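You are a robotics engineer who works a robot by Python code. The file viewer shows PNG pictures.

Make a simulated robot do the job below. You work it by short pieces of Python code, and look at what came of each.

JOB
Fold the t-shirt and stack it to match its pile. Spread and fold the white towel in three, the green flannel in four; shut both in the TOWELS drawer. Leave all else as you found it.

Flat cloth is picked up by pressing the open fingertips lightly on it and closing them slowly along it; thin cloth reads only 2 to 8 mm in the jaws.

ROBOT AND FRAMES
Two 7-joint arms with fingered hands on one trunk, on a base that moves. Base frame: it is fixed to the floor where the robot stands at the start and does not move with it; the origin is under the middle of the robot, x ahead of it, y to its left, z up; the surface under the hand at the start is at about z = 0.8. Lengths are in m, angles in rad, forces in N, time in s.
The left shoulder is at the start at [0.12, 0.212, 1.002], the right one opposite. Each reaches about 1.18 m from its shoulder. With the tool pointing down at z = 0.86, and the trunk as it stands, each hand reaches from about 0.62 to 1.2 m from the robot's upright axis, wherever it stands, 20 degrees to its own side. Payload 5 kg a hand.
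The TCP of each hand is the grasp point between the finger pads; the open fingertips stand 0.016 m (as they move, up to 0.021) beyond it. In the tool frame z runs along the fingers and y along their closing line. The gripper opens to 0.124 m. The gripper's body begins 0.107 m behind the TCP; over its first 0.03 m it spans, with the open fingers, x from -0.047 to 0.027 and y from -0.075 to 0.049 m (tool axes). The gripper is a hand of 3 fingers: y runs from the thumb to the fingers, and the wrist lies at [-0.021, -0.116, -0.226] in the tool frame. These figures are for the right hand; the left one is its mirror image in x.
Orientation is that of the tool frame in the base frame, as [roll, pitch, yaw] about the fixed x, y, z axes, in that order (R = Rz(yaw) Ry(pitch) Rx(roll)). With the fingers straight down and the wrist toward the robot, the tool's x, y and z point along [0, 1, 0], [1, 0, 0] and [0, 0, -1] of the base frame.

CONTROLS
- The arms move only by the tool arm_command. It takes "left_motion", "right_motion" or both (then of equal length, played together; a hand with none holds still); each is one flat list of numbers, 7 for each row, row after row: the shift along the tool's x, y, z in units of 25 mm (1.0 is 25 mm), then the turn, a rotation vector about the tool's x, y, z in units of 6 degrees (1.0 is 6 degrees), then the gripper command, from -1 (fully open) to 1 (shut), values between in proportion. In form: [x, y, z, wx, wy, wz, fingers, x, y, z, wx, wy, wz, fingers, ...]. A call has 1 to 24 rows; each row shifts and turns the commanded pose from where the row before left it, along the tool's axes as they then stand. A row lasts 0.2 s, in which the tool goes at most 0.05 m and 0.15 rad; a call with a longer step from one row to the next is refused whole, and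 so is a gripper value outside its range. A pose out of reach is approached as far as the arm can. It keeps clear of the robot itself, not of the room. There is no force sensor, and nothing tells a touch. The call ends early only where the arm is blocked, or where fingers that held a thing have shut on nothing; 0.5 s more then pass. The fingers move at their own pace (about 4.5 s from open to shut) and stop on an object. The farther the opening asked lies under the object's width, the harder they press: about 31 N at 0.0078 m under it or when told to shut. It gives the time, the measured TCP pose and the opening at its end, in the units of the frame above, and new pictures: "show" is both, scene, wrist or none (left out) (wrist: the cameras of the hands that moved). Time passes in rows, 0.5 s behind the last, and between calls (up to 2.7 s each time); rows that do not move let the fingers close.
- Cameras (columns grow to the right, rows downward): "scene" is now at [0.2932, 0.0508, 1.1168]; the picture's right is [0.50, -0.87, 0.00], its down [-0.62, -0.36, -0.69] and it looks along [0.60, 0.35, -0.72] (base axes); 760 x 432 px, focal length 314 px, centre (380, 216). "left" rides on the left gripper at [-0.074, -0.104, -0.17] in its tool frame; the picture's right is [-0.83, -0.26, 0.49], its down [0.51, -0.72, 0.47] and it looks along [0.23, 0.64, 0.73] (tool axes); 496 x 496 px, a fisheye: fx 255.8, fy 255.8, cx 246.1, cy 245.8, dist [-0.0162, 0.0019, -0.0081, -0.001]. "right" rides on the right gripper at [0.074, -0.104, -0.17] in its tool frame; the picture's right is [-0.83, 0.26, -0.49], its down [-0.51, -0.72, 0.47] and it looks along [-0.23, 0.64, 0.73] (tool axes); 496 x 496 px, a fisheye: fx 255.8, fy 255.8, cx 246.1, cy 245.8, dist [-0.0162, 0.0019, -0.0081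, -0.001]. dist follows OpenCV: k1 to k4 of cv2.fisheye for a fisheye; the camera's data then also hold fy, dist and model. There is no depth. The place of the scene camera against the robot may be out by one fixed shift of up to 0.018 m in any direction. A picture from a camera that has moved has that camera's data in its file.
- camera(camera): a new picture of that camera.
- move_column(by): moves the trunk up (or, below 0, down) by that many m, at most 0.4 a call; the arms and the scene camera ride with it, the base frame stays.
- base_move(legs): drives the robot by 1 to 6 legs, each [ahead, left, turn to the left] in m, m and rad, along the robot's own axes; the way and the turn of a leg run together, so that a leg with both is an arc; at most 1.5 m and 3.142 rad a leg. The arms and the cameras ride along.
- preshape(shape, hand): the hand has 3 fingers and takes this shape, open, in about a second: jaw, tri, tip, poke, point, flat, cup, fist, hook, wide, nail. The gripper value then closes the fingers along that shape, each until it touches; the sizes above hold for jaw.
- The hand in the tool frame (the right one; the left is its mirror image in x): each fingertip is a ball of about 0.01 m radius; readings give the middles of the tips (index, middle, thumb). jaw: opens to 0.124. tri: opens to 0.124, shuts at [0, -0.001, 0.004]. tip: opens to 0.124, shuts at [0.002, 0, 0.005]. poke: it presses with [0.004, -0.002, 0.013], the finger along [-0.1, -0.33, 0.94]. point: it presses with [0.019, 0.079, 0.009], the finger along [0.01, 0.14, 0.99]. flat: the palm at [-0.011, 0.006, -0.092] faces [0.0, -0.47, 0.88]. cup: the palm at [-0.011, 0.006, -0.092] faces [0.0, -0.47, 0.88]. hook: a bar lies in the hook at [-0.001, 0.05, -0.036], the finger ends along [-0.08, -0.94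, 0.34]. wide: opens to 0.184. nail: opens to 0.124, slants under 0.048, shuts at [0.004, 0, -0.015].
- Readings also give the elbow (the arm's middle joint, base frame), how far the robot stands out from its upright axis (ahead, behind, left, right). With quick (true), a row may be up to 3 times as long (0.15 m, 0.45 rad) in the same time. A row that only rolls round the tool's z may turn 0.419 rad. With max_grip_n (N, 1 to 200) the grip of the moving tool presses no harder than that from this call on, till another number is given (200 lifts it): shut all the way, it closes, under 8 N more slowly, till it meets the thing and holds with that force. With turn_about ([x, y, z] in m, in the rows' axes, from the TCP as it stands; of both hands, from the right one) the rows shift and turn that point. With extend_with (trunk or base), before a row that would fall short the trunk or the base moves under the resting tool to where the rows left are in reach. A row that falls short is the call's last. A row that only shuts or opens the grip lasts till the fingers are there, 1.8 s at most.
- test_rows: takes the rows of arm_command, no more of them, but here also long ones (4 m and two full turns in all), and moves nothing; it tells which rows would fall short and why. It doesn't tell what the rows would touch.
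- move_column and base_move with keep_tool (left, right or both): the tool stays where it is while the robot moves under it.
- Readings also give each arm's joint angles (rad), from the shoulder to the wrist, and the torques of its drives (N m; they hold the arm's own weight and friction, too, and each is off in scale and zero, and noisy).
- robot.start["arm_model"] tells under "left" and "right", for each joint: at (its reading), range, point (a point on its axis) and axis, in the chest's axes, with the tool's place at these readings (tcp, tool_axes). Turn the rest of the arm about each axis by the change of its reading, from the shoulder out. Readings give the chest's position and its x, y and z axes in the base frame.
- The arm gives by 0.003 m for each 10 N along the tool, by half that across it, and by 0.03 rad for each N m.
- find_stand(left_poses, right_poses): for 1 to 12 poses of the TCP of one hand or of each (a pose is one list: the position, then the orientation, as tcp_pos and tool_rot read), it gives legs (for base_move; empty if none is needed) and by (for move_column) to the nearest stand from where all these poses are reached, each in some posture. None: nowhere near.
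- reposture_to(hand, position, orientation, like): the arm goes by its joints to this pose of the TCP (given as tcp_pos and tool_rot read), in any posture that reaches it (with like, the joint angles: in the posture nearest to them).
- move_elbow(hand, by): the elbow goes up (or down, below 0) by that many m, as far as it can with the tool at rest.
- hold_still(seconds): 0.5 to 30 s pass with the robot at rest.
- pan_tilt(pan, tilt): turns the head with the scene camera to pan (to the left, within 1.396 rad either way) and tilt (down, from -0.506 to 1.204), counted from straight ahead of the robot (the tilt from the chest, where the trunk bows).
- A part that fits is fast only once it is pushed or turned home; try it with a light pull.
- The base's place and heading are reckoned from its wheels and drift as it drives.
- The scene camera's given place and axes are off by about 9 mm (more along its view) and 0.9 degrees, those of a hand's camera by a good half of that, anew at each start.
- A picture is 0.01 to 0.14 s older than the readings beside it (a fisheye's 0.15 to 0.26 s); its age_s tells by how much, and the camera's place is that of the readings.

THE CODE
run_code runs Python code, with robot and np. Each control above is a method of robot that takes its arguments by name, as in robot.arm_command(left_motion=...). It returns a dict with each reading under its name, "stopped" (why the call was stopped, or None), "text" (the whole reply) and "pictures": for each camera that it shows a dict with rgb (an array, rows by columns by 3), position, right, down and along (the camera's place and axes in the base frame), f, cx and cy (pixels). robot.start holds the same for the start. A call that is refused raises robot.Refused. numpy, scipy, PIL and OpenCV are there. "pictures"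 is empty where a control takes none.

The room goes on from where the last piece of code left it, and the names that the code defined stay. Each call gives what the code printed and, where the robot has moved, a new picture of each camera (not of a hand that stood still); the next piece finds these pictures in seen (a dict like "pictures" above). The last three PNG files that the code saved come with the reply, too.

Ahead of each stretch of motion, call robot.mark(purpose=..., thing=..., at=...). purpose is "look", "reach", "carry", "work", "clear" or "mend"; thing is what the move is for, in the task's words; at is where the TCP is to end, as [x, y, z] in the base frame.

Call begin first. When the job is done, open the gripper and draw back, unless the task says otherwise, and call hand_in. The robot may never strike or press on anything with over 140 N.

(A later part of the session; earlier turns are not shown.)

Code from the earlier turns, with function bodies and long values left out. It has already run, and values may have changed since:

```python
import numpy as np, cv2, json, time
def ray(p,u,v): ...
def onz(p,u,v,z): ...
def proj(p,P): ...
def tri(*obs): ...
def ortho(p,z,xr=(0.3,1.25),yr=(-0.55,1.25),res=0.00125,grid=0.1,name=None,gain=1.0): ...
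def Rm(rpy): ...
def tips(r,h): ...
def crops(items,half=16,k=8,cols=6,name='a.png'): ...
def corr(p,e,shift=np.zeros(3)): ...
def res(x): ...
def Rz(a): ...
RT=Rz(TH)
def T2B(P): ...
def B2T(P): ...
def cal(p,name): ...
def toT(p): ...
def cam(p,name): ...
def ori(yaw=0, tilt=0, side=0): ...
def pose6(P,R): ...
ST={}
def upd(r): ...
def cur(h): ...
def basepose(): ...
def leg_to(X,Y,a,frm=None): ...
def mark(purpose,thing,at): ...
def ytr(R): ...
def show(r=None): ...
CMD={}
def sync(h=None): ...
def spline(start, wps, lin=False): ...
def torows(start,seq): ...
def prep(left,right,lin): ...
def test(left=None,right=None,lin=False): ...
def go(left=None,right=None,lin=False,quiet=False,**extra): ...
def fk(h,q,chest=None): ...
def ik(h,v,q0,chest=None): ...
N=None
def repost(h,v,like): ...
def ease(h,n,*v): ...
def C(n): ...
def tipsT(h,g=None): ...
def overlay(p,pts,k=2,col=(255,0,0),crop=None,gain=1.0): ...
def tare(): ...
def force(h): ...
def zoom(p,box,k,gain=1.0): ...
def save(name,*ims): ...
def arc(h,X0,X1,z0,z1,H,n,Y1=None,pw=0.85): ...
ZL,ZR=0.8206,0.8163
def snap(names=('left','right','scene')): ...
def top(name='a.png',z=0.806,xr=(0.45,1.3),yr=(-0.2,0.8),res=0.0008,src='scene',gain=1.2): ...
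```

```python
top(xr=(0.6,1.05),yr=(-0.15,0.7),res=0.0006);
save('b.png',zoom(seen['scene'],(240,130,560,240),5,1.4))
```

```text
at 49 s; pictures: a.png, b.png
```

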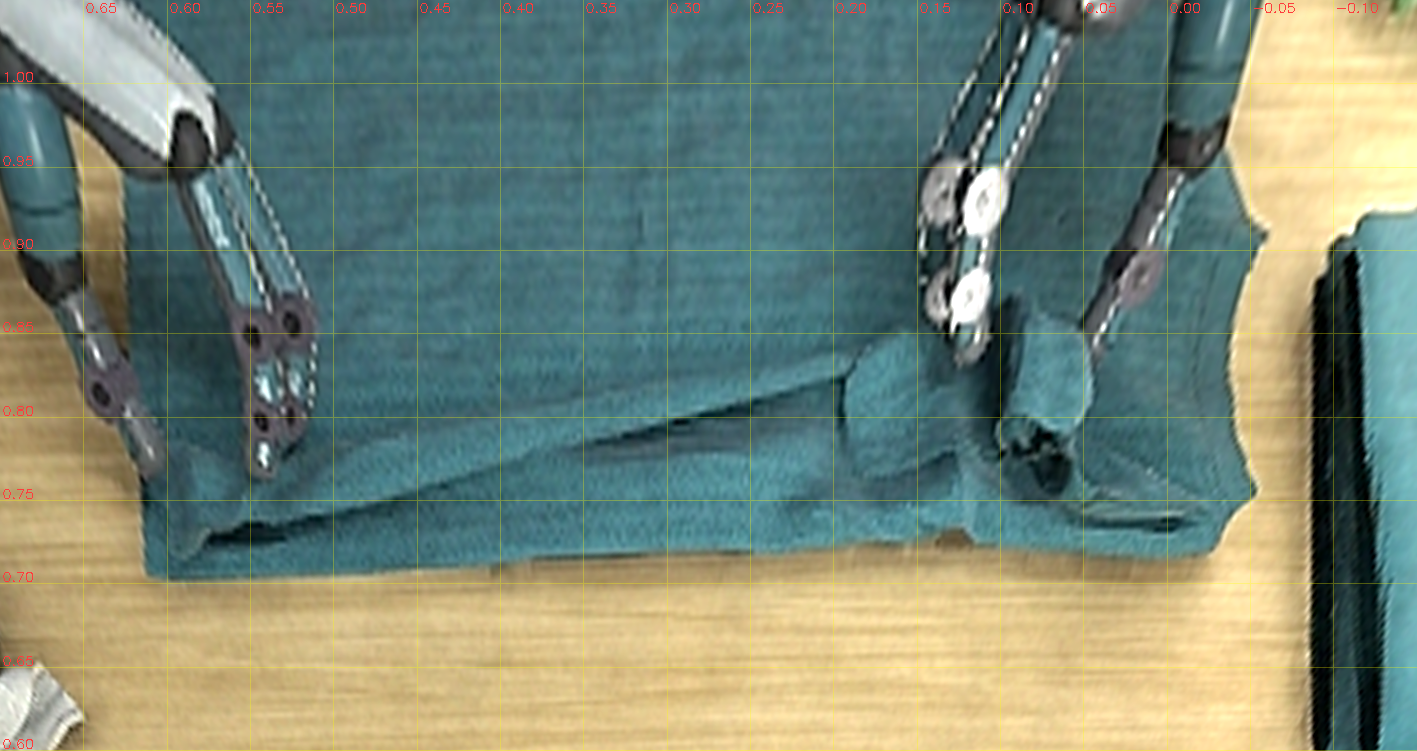

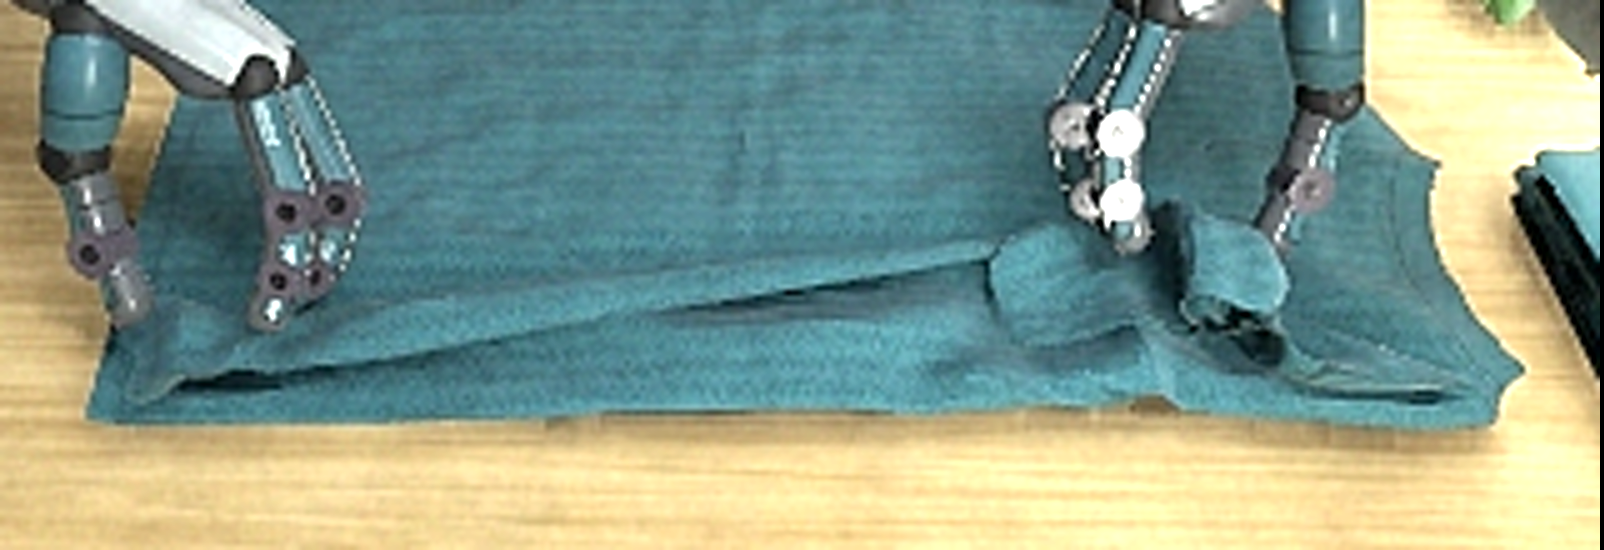

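```python
mark('work',"smooth the t-shirt's near flap",[0.87,0.565,0.834])
go([(3,0.745,N,0.872,N,N,-18),(4,0.705,N,0.872,N,N,5),(3,0.69,N,0.842,N,N,20),(3,0.725,N,0.837),(8,0.865,N,0.832)],
   [(3,0.80,N,0.89,N,N,18,0.05),(4,0.735,0.105,0.892,N,N,-5,0.035),(3,0.70,0.11,0.845,N,N,-20),(3,0.745,N,0.836),(8,0.945,N,0.83)])
snap(); top(xr=(0.6,1.05),yr=(-0.15,0.7),res=0.0006);
save('b.png',zoom(seen['scene'],(240,110,560,240),5,1.4))
```

```text
left [0.8653 0.5651 0.8313] err [ 0.3  0.1 -0.7] [-90.    2.2  19.9] gap 0.0437 q [1.381, 0.66, -0.735, 1.337, 1.501, -1.215, -1.347] tq [43.1, 9.65, 13.4, 9.21, 0.82, 0.97, 0.36]
right [0.9453 0.1097 0.8305] err [ 0.3 -0.3  0.5] [ 90.1   2.  -19.9] gap 0.0355 q [1.566, 0.56, -0.883, 0.997, 1.613, -1.189, -1.513] tq [46.6, 8.02, 15.25, 8.62, 1.29, 0.55, 0.27]
at 54 s; pictures: scene, right, left, a.png, b.png
```

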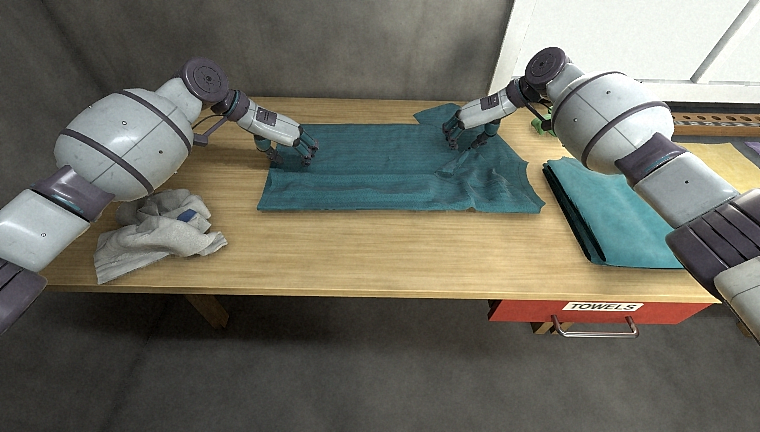

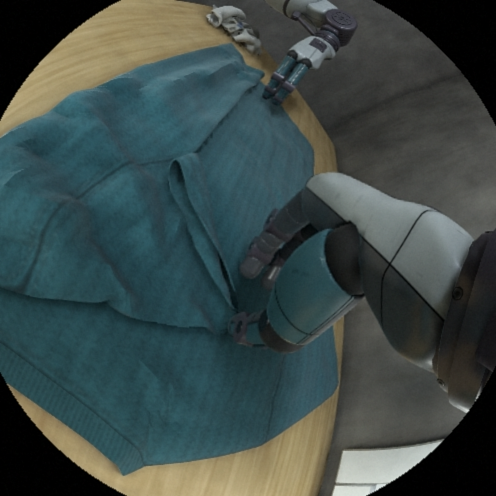

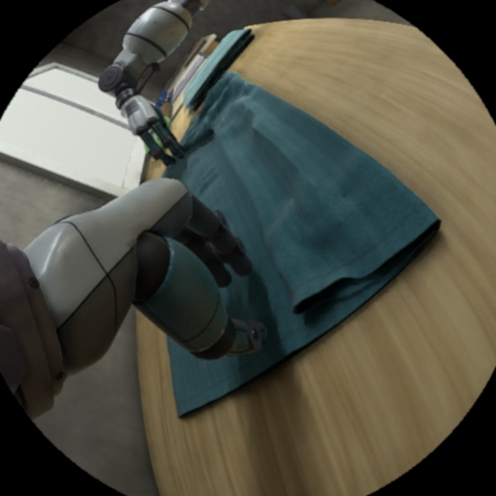

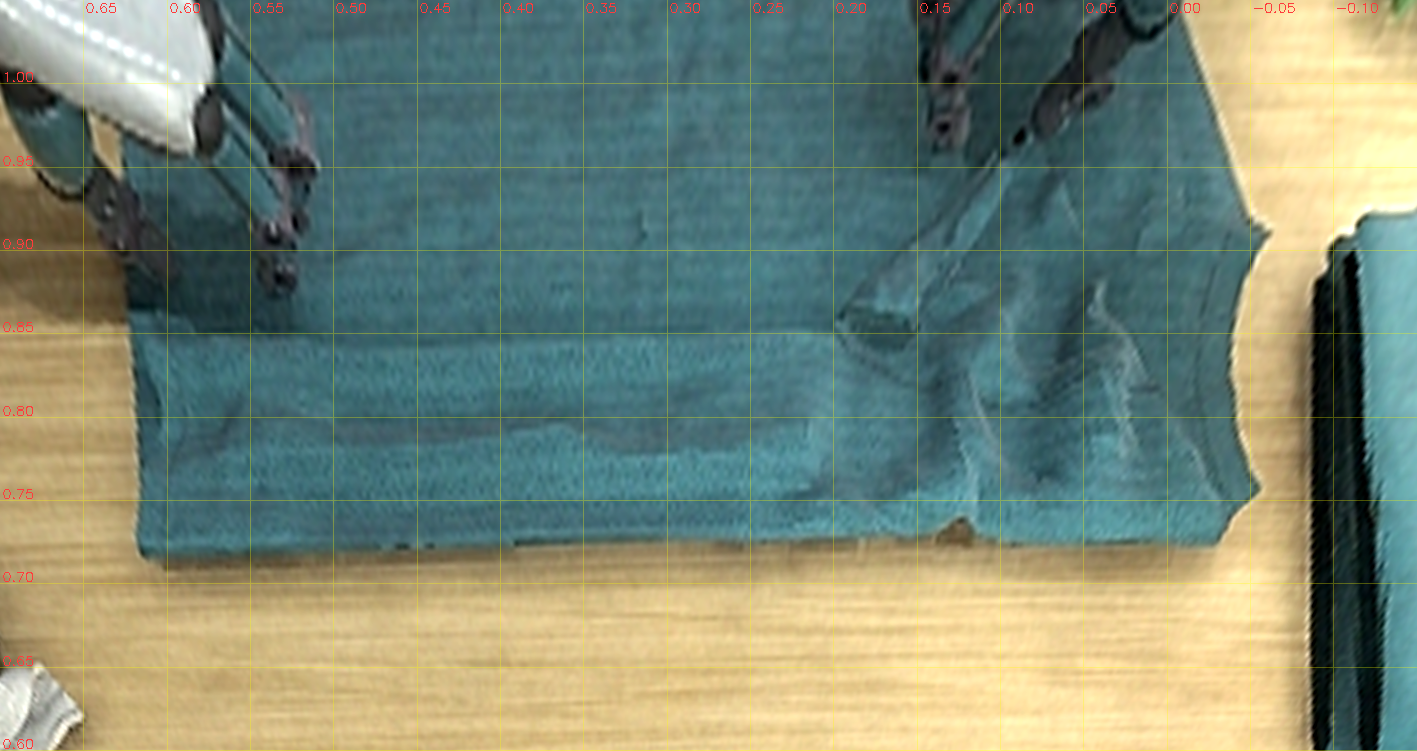

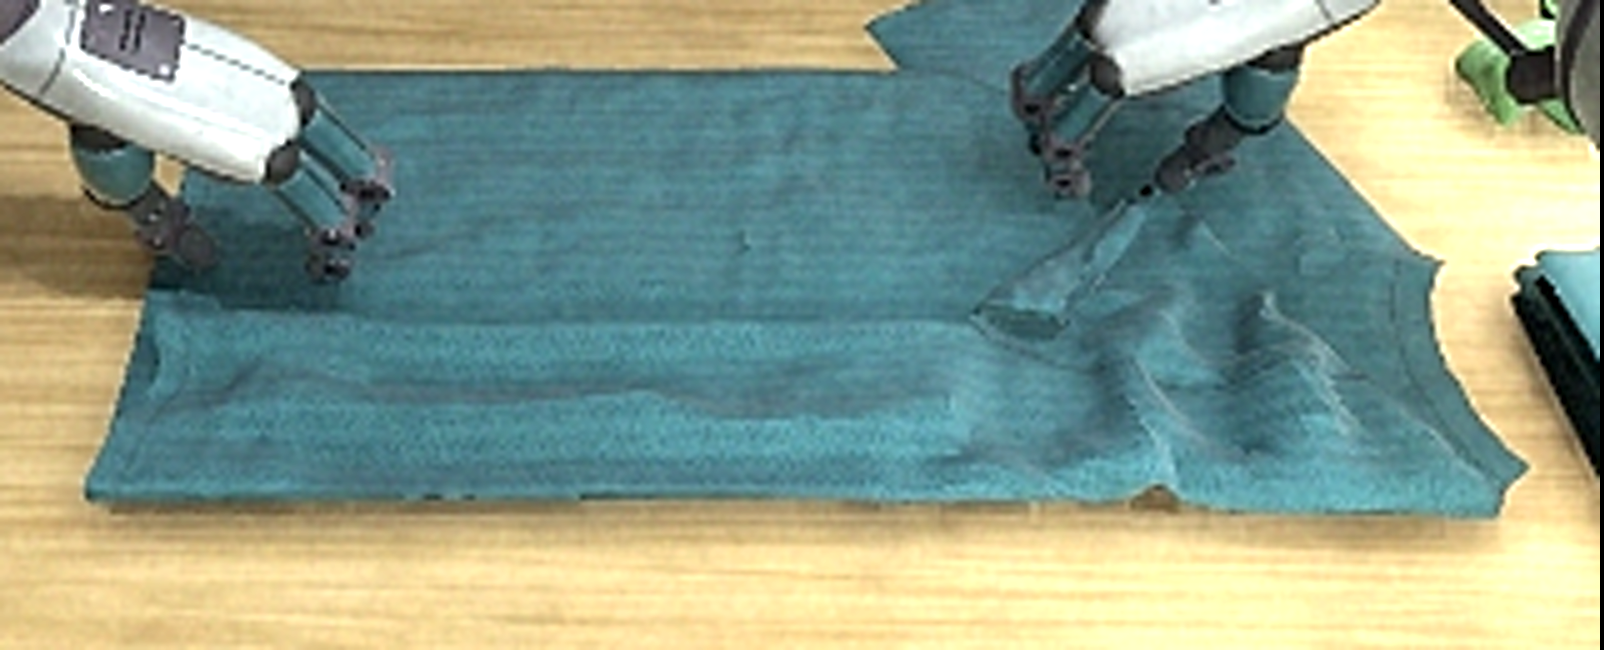

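```python
def chest_at(dX=0,dY=0,da=0):
    Cc=RT.T@np.array(ST['chest axes']).T; c=B2T(ST['chest position']); b=basepose(); o=np.array([b[0],b[1],0])
    return Rz(da)@Cc, Rz(da)@(c-o)+o+np.array([dX,dY,0])
def iktest(h,vs,ch=None):
    q=np.array(ST[h+'_joint angles'])
    for v in vs:
        q,ep,er=ik(h,np.array(v,float),q,ch); print(h[0],v,q.round(2),round(ep,4),round(er,3),'elb',fk(h,q,ch)[3][3].round(2))
ch=chest_at(0.15)
iktest('right',[[1.155,0.106,0.815,25,2,0],[0.97,0.1,0.95,20,30,0],[0.82,0.1,0.84,20,35,0],[0.72,0.1,0.83,20,0,0]],ch)
iktest('left',[[1.035,0.61,0.815,-10,2,0],[0.93,0.61,0.84,-10,35,0],[0.83,0.61,0.83,-10,0,0]],ch)
mark('reach',"the t-shirt's far hem corner and sleeve",[1.035,0.61,0.88])
l=spline(CMD['left'],[(3,0.868,0.57,0.86,-80,2,15,0.048),(12,0.885,0.607,0.885,-8,2,0)])
r_=spline(CMD['right'],[(3,0.95,0.11,0.86,82,2,-15,0.052),(12,0.99,0.106,0.885,25,2,0)])
if 'short' not in test(l,r_):
    go(l,r_)
    def drive(X,Y,a,**kw):
        r=upd(robot.base_move(legs=[leg_to(X,Y,a)],**kw)); sync(); print('base',basepose(),r['stopped']); return r
    drive(0.147,0.337,0.003); show(); snap(); top(xr=(0.6,1.3),yr=(-0.15,0.75),res=0.0007)
```

```text
r [1.155, 0.106, 0.815, 25, 2, 0] [ 1.56  0.47 -0.85  0.95  1.04 -0.98 -0.17] 0.0 0.0 elb [ 0.62 -0.07  1.02]
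r [0.97, 0.1, 0.95, 20, 30, 0] [ 0.97  0.75 -0.35  1.94  0.67 -0.88  0.26] 0.0 0.0 elb [ 0.42 -0.19  0.91]
r [0.82, 0.1, 0.84, 20, 35, 0] [ 0.41  0.72 -0.13  2.2   0.47 -0.64  0.26] 0.0 0.0 elb [ 0.23 -0.19  0.85]
r [0.72, 0.1, 0.83, 20, 0, 0] [ 0.63  0.86 -0.27  2.32  0.71 -1.37  0.4 ] 0.0 0.0 elb [ 0.3  -0.23  0.91]
l [1.035, 0.61, 0.815, -10, 2, 0] [ 1.17  0.51 -0.42  1.5   0.59 -1.26  0.17] 0.0 0.0 elb [0.51 0.77 0.9 ]
l [0.93, 0.61, 0.84, -10, 35, 0] [ 0.63  0.51 -0.11  1.98  0.38 -0.75  0.18] 0.0 0.0 elb [0.31 0.78 0.8 ]
l [0.83, 0.61, 0.83, -10, 0, 0] [ 0.79  0.62 -0.21  2.07  0.58 -1.49  0.3 ] 0.0 0.0 elb [0.37 0.82 0.85]
left max step [0.011 0.139] 15
right max step [0.012 0.11 ] 15
every row is in reach
left fingertips at the last pose, as now bent (base frame): [[0.854, 0.678, 0.881], [0.855, 0.702, 0.882], [0.79, 0.69, 0.881]]
right fingertips at the last pose, as now bent (base frame): [[0.994, 0.221, 0.882], [1.006, 0.201, 0.883], [0.951, 0.186, 0.881]]
left [0.8841 0.6062 0.8859] err [-0.9 -0.8  0.9] [-7.9  2.3 -0.1] gap 0.0469 q [1.381, 0.698, -0.724, 1.56, 0.759, -1.239, 0.414] tq [40.82, 10.36, 14.15, 7.99, -0.48, 1.37, 0.23]
right [0.9893 0.1053 0.8863] err [-0.7 -0.7  1.3] [25.1  2.2 -0.2] gap 0.0505 q [1.662, 0.576, -0.997, 1.1, 1.136, -1.014, -0.047] tq [47.69, 6.31, 16.39, 6.33, 0.51, 1.33, 0.13]
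base [ 0.148   0.3392 -0.002 ] None
t 60.4 stopped None base [ 0.148   0.3392 -0.002 ] chest [0.2056 0.3378 1.2262]
left [1.0342 0.6011 0.8859] [-8.2  2.3 -0.1] gap 0.0471 q [1.381, 0.698, -0.724, 1.56, 0.759, -1.239, 0.414] tq [41.44, 10.37, 14.69, 8.34, -0.48, 1.4, 0.27] elb [0.53 0.84 0.99]
right [1.1362 0.0999 0.887 ] [24.8  2.2 -0.2] gap 0.0507 q [1.662, 0.576, -0.997, 1.1, 1.136, -1.014, -0.047] tq [47.29, 6.66, 15.86, 6.85, 0.32, 1.38, 0.31] elb [ 0.61 -0.11  1.07]
at 60 s; pictures: scene, right, left, a.png
```

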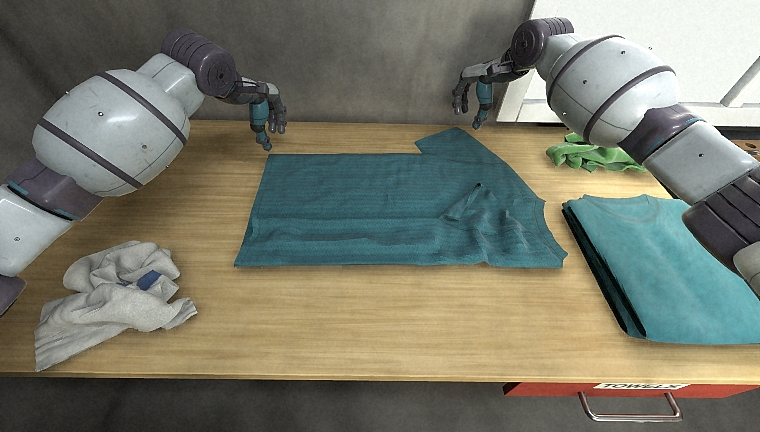

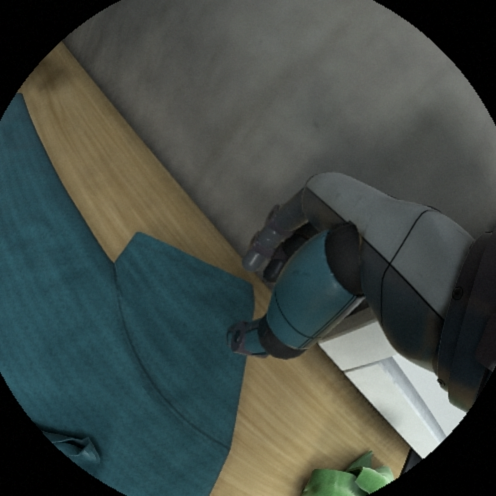

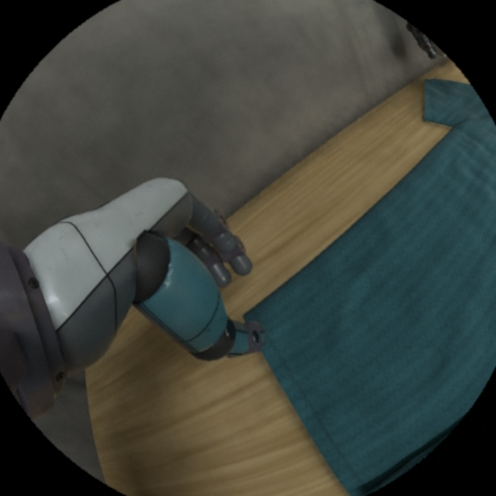

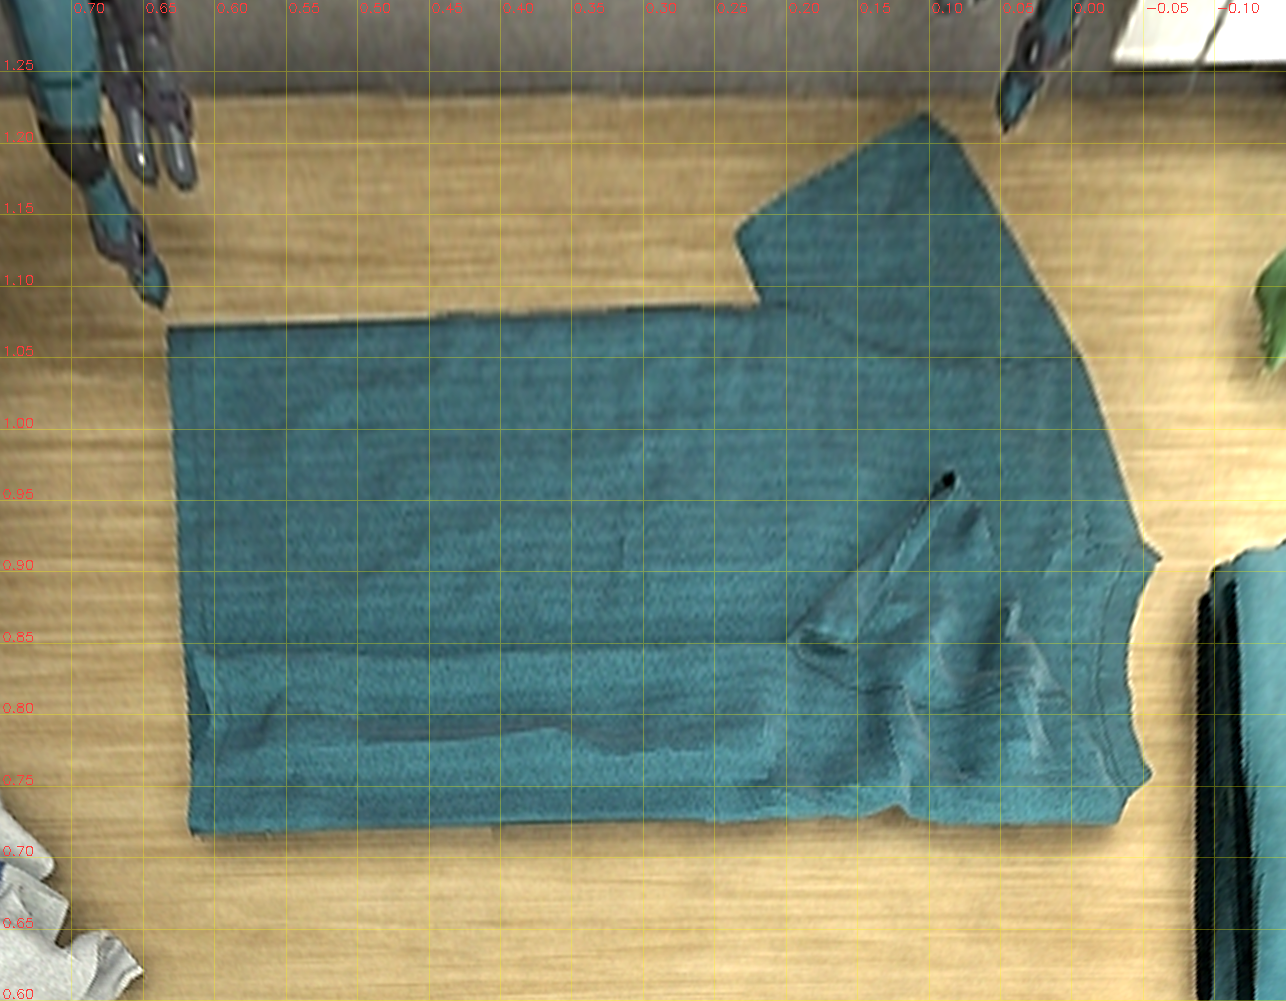

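```python
save('a.png',ortho(C('left'),0.804,xr=(0.92,1.27),yr=(0.42,0.72),res=0.0005,grid=0.05,gain=1.6),ortho(C('right'),0.804,xr=(0.92,1.27),yr=(-0.05,0.3),res=0.0005,grid=0.05,gain=1.6))
```

```text
at 60 s; pictures: a.png
```

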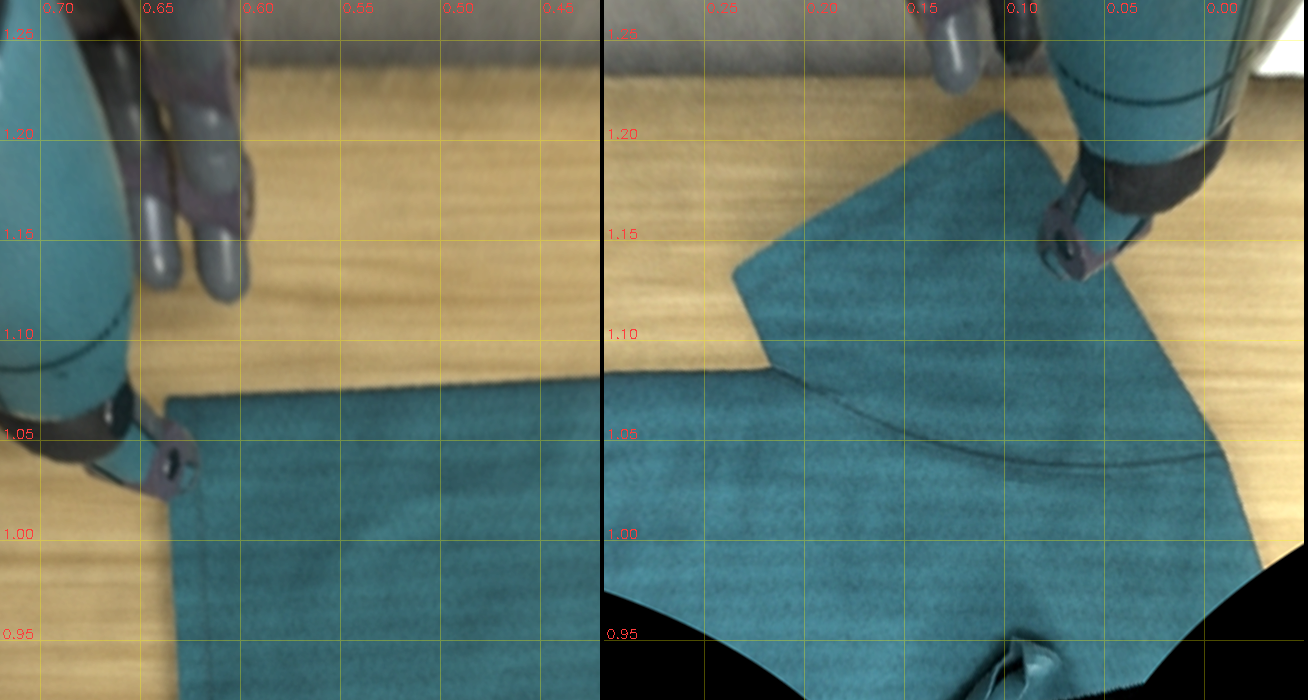

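```python
def hold(h): return [(1,)]
def touch(hands,tries=3):
    # go on down in 3 mm steps until the told height stays behind the aim
    for _ in range(tries):
        need=[h for h in hands if cur(h)[0][2]-CMD[h][2]<0.0013]
        if not need: break
        go(**{h:[(1,N,N,CMD[h][2]-0.003)] for h in need})
    return {h:cur(h)[0][2] for h in hands}
def pinch(spec,dz=0.0045,force_n=8,extra=2):
    # spec: hand -> +1 fingers stay, -1 thumb stays, 0 both move
    kw={}; n=max(int(np.ceil(CMD[h][6]/0.0052)) for h in spec)
    for h,s in spec.items():
        v=CMD[h]; y=ori(*v[3:6])[:,1].copy(); y[2]=0; y/=np.linalg.norm(y); d=y*s*(v[6]-0.01)/2
        kw[h]=[(n,v[0]+d[0],v[1]+d[1],cur(h)[0][2]-dz,N,N,N,0.0),(extra,)]
    r=go(lin=True,max_grip_n=force_n,**kw)
    for h in spec: print(h,ST[h+'_fingertips'])
    return r
mark('reach',"the t-shirt's far hem corner and sleeve",[1.032,0.61,0.818])
go([(4,1.032,0.61,0.835,-6,2,0),(3,N,N,ZL-0.003)],[(4,1.155,0.107,0.833,25,2,0),(3,N,N,ZR-0.003)])
print(touch(['left','right']))
mark('work','pinch the t-shirt',[1.013,0.612,0.816])
pinch({'left':-1,'right':-1}); snap()
def hz(name='a.png',gl=1.8,gr=1.5): save(name,zoom(seen['left'],(140,210,340,410),4,gl),zoom(seen['right'],(150,210,350,410),4,gr))
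hz()
```

```text
left [1.0322 0.61   0.8191] err [ 0.2 -0.   1.5] [-6.2  2.   0. ] gap 0.0473 q [1.302, 0.688, -0.73, 1.52, 0.696, -1.157, 0.438] tq [38.37, 10.94, 12.56, 8.03, -0.35, 0.99, 0.2]
right [1.1554 0.1071 0.8155] err [0.4 0.1 2.2] [24.9  2.   0. ] gap 0.0508 q [1.618, 0.49, -0.988, 0.935, 1.133, -0.925, -0.145] tq [45.26, 5.64, 12.43, 6.37, 0.26, 0.95, 0.18]
{'left': np.float64(0.8191), 'right': np.float64(0.8155)}
left [1.0135 0.6119 0.817 ] err [ 0.4 -0.1  2.4] [-6.2  2.1  0. ] gap 0.0138 q [1.269, 0.716, -0.721, 1.578, 0.689, -1.164, 0.463] tq [36.21, 11.83, 11.84, 7.47, -0.4, 0.81, 0.24]
right [1.1366 0.0988 0.8129] err [0.6 0.7 1.9] [24.9  2.2 -0. ] gap 0.0185 q [1.585, 0.543, -0.981, 1.03, 1.119, -0.929, -0.105] tq [43.72, 7.95, 13.49, 6.17, 0.27, 0.76, 0.13]
left [[-0.0091, 0.0117, 0.0028], [0.015, 0.0157, 0.004], [-0.0002, -0.0108, 0.0019]]
right [[0.009, 0.0149, 0.0041], [-0.0149, 0.0192, 0.004], [0.0004, -0.0121, 0.0011]]
at 65 s; pictures: scene, right, left, a.png
```

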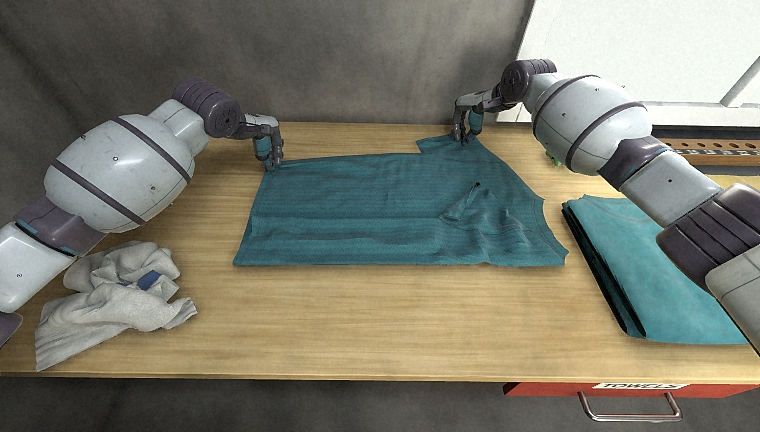

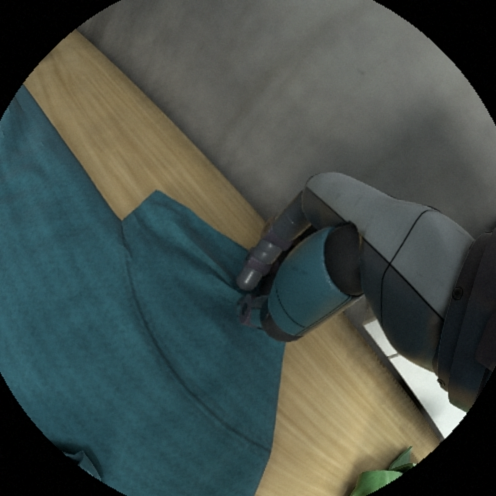

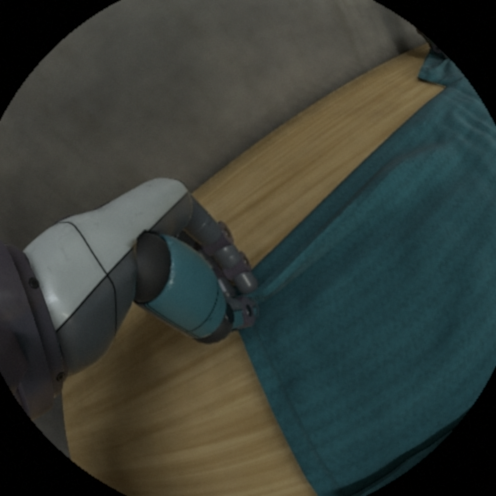

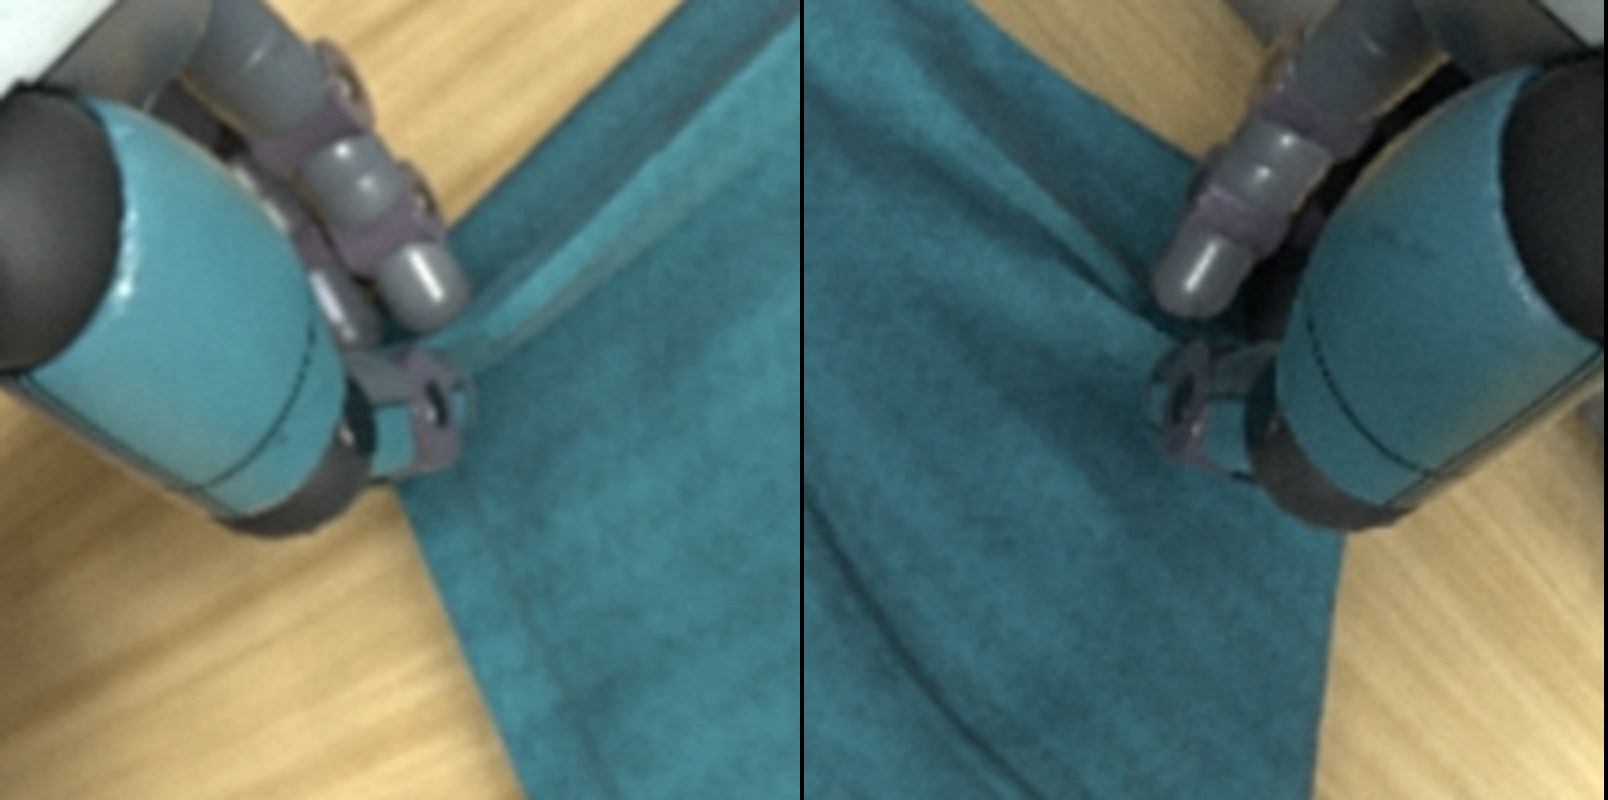

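```python
mark('work','fold the t-shirt, far side',[0.93,0.61,0.84])
go([(1,N,N,0.8175),(3,N,N,0.8185),(4,1.005,N,0.845,N,10)],[(1,N,N,0.8135),(3,N,N,0.8145),(4,1.122,N,0.86,N,10)])
for h in CMD: print(ST[h+'_fingertips'])
snap(); hz(); save('b.png',zoom(seen['scene'],(220,80,600,280),4,1.4))
```

```text
STOPPED time: 67.8
left_tcp_pos: [0.9424, 0.7053, 0.8448]
left_tool_rot: [2.967, 0.0, 1.56]
left_finger_gap: 0.0099
left_shape: jaw
left_fingertips: [[-0.0076, 0.0108, 0.0045], [0.0143, 0.0131, 0.0038], [0.0005, -0.0088, 0.0018]]
left_joint angles: [1.213, 0.773, -0.691, 1.703, 0.609, -1.082, 0.543]
left_joint torques: [37.62, 13.62, 14.85, 8.75, -0.61, 1.29, 0.2]
left_elbow: [0.393, 0.909, 0.9628]
right_tcp_pos: [1.1093, 0.2054, 0.8585]
right_tool_rot: [2.971, 0.0, 2.103]
right_finger_gap: 0.0
right_shape: jaw
right_fingertips: [[0.0088, 0.0073, 0.0042], [-0.0156, 0.0071, 0.0054], [-0.0001, -0.009, 0.0031]]
right_joint angles: [1.546, 0.646, -0.955, 1.229, 1.096, -0.855, -0.014]
right_joint torques: [45.39, 9.06, 17.08, 7.22, 0.48, 1.38, 0.18]
right_elbow: [0.59, -0.0829, 1.033]
left joints allow a turn about the tool's z of: [3.316, -1.571]
right joints allow a turn about the tool's z of: [2.618, -1.222]
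trunk travel left (down, up): [-0.412, 0.152]
robot x, y, heading: [0.115, 0.3519, 0.094]
stands out: [1.04, 0.27, 0.62, 0.57]
chest position: [0.1736, 0.3563, 1.2265]
chest axes: [[0.8714, 0.0832, -0.4834], [-0.095, 0.9955, 0.0], [0.4812, 0.0459, 0.8754]]
head pan, tilt: [0.002, 0.848]
stopped in row 8 (right hand): the held thing left the tool; the commanded pose is now the measured one
[[-0.0076, 0.0108, 0.0045], [0.0143, 0.0131, 0.0038], [0.0005, -0.0088, 0.0018]]
[[0.0088, 0.0073, 0.0042], [-0.0156, 0.0071, 0.0054], [-0.0001, -0.009, 0.0031]]
at 68 s; pictures: scene, right, left, a.png, b.png
```

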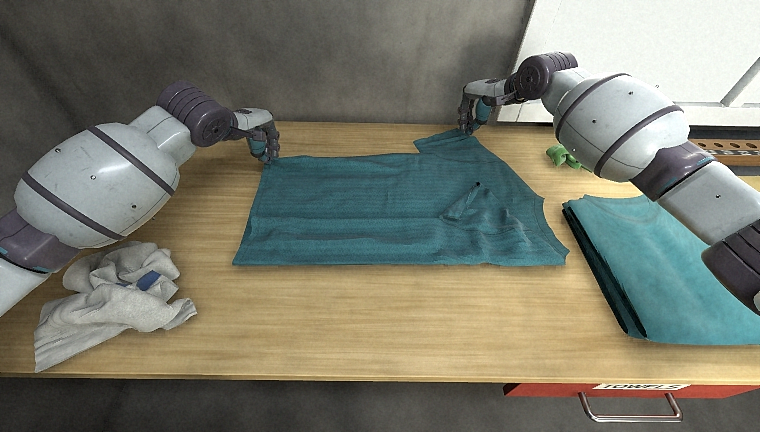

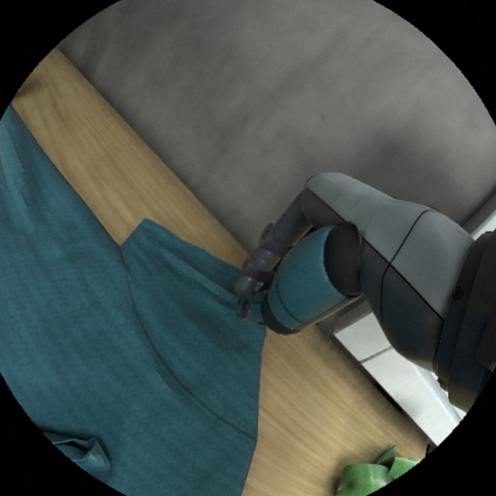

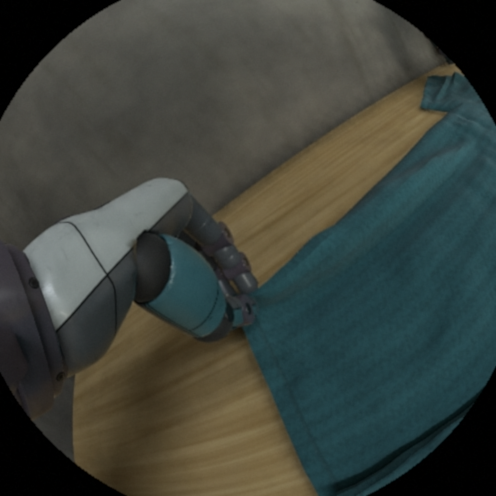

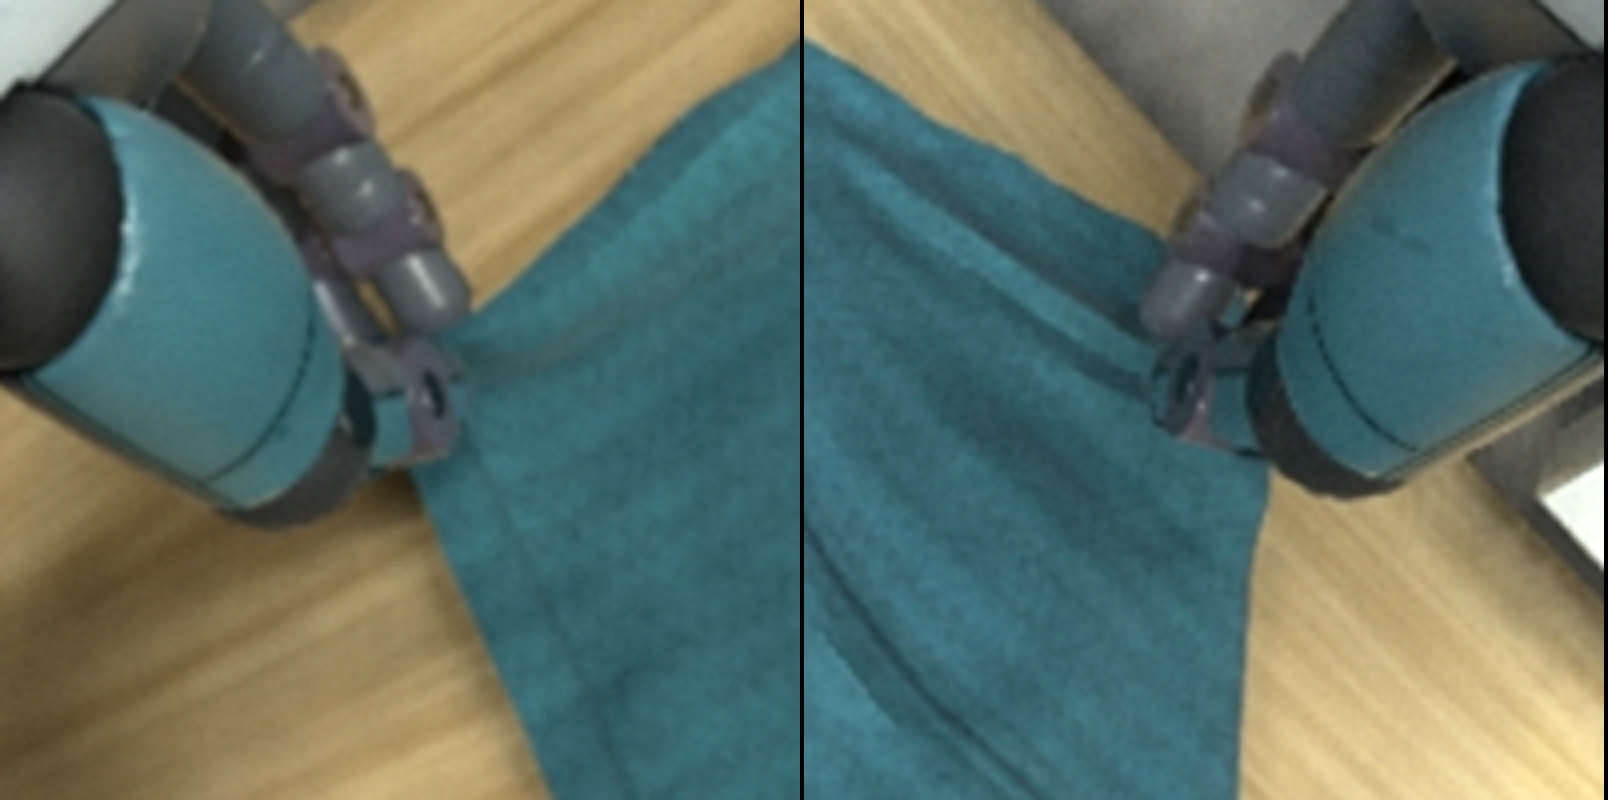

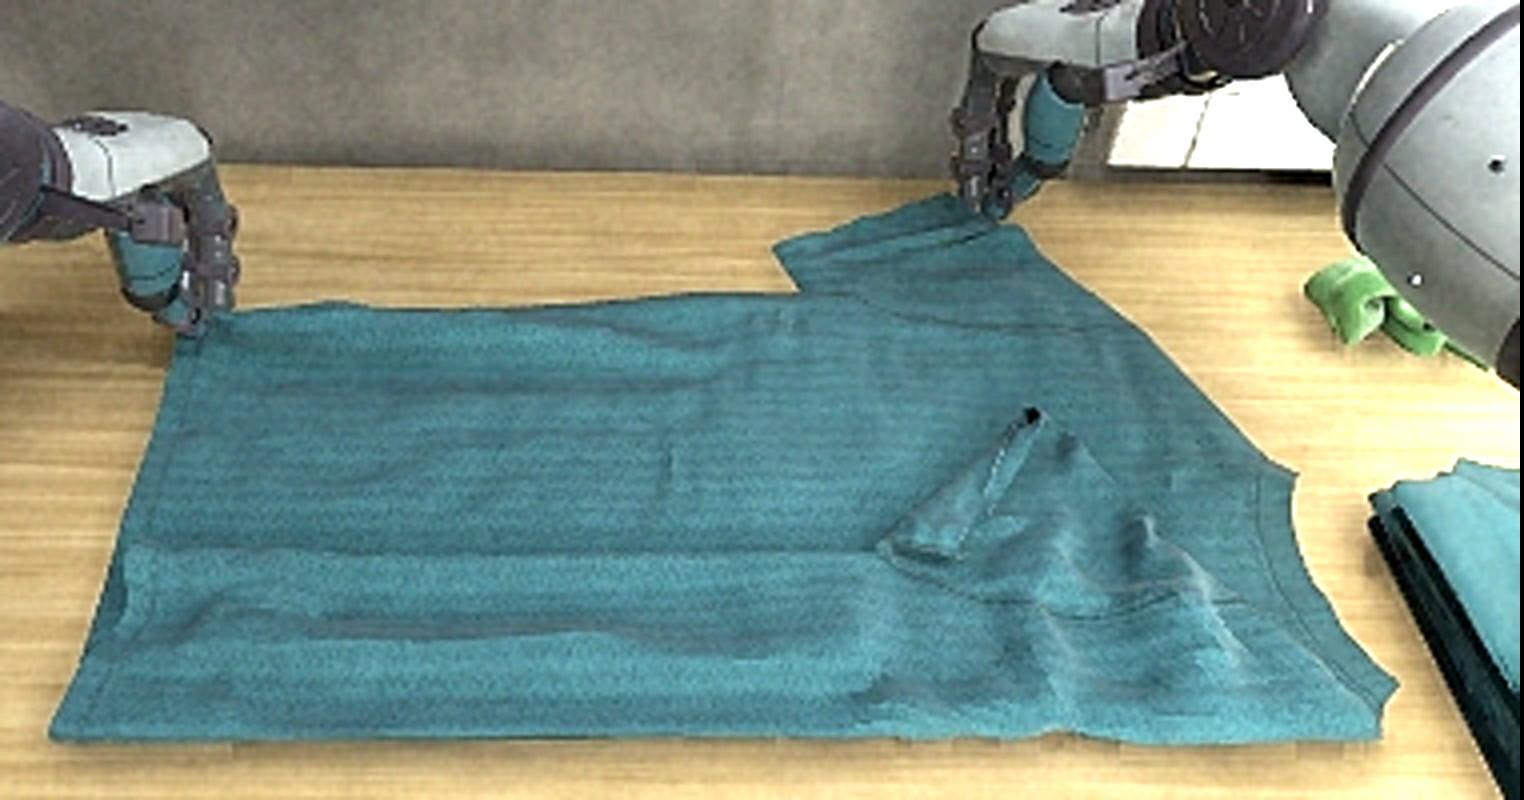

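```python
save('a.png',ortho(C('scene'),0.804,xr=(0.92,1.27),yr=(-0.05,0.3),res=0.0005,grid=0.05,gain=1.4),ortho(C('right'),0.804,xr=(0.92,1.27),yr=(-0.05,0.3),res=0.0005,grid=0.05,gain=1.6)); print(CMD)
```

```text
{'left': array([ 1.0057,  0.6117,  0.8448, -6.119 , 10.0034,  0.    ,  0.    ]), 'right': array([ 1.1239,  0.0981,  0.8585, 24.9926,  9.7742, -0.    ,  0.    ])}
at 68 s; pictures: a.png
```

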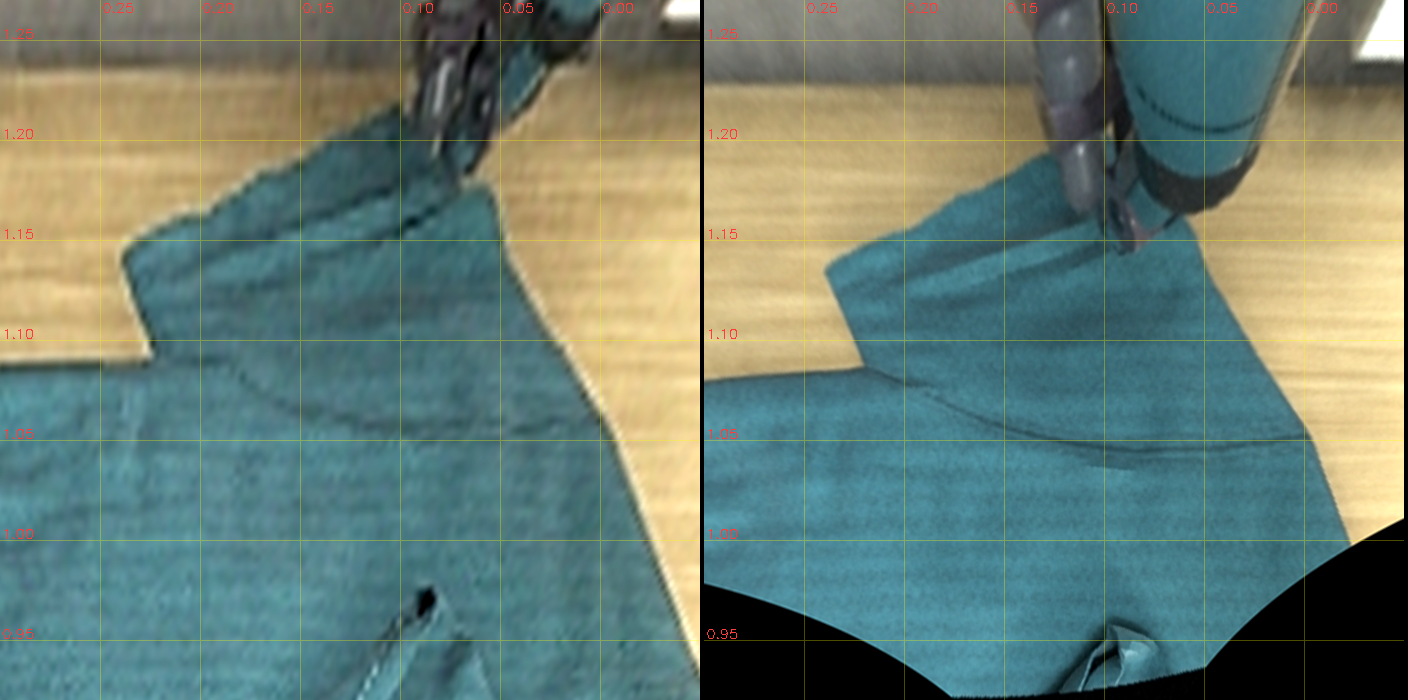

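```python
mark('mend',"the t-shirt's far sleeve",[1.144,0.095,0.813])
CMD['right'][6]=0.072
go(right=[(9,1.144,0.095,0.84,22,2,0,0.072),(5,N,N,0.8125)])
touch(['right'])
pinch({'right':-1},force_n=12)
mark('work','fold the t-shirt, far side',[0.85,0.1,0.84])
go(right=[(1,N,N,0.8135),(2,N,N,0.8145),(4,1.10,0.087,0.855,N,10)])
print(ST['right_fingertips']); snap(); hz()
```

```text
right [1.1437 0.0948 0.8157] err [-0.3 -0.2  3.2] [21.8  1.8  0.1] gap 0.0706 q [1.595, 0.532, -0.984, 1.012, 1.084, -0.934, -0.045] tq [44.21, 6.89, 13.25, 6.04, 0.15, 0.86, 0.24]
right [1.1152 0.0836 0.8128] err [-0.   0.2  1.6] [21.8  2.1  0.1] gap 0.0134 q [1.546, 0.606, -0.974, 1.143, 1.063, -0.942, 0.014] tq [43.16, 9.4, 15.55, 6.4, 0.25, 0.8, 0.03]
right [[0.0074, 0.0136, 0.0037], [-0.0158, 0.0147, 0.0029], [0.0013, -0.0071, 0.0006]]
right [1.1002 0.0869 0.8557] err [ 0.2 -0.1  0.7] [22.2 10.1  0. ] gap 0.0116 q [1.503, 0.702, -0.946, 1.332, 1.023, -0.857, 0.106] tq [43.39, 10.18, 18.13, 7.15, 0.26, 1.49, 0.2]
[[0.0074, 0.0136, 0.0037], [-0.0164, 0.014, 0.0044], [0.0013, -0.0071, 0.0006]]
at 77 s; pictures: scene, right, a.png
```

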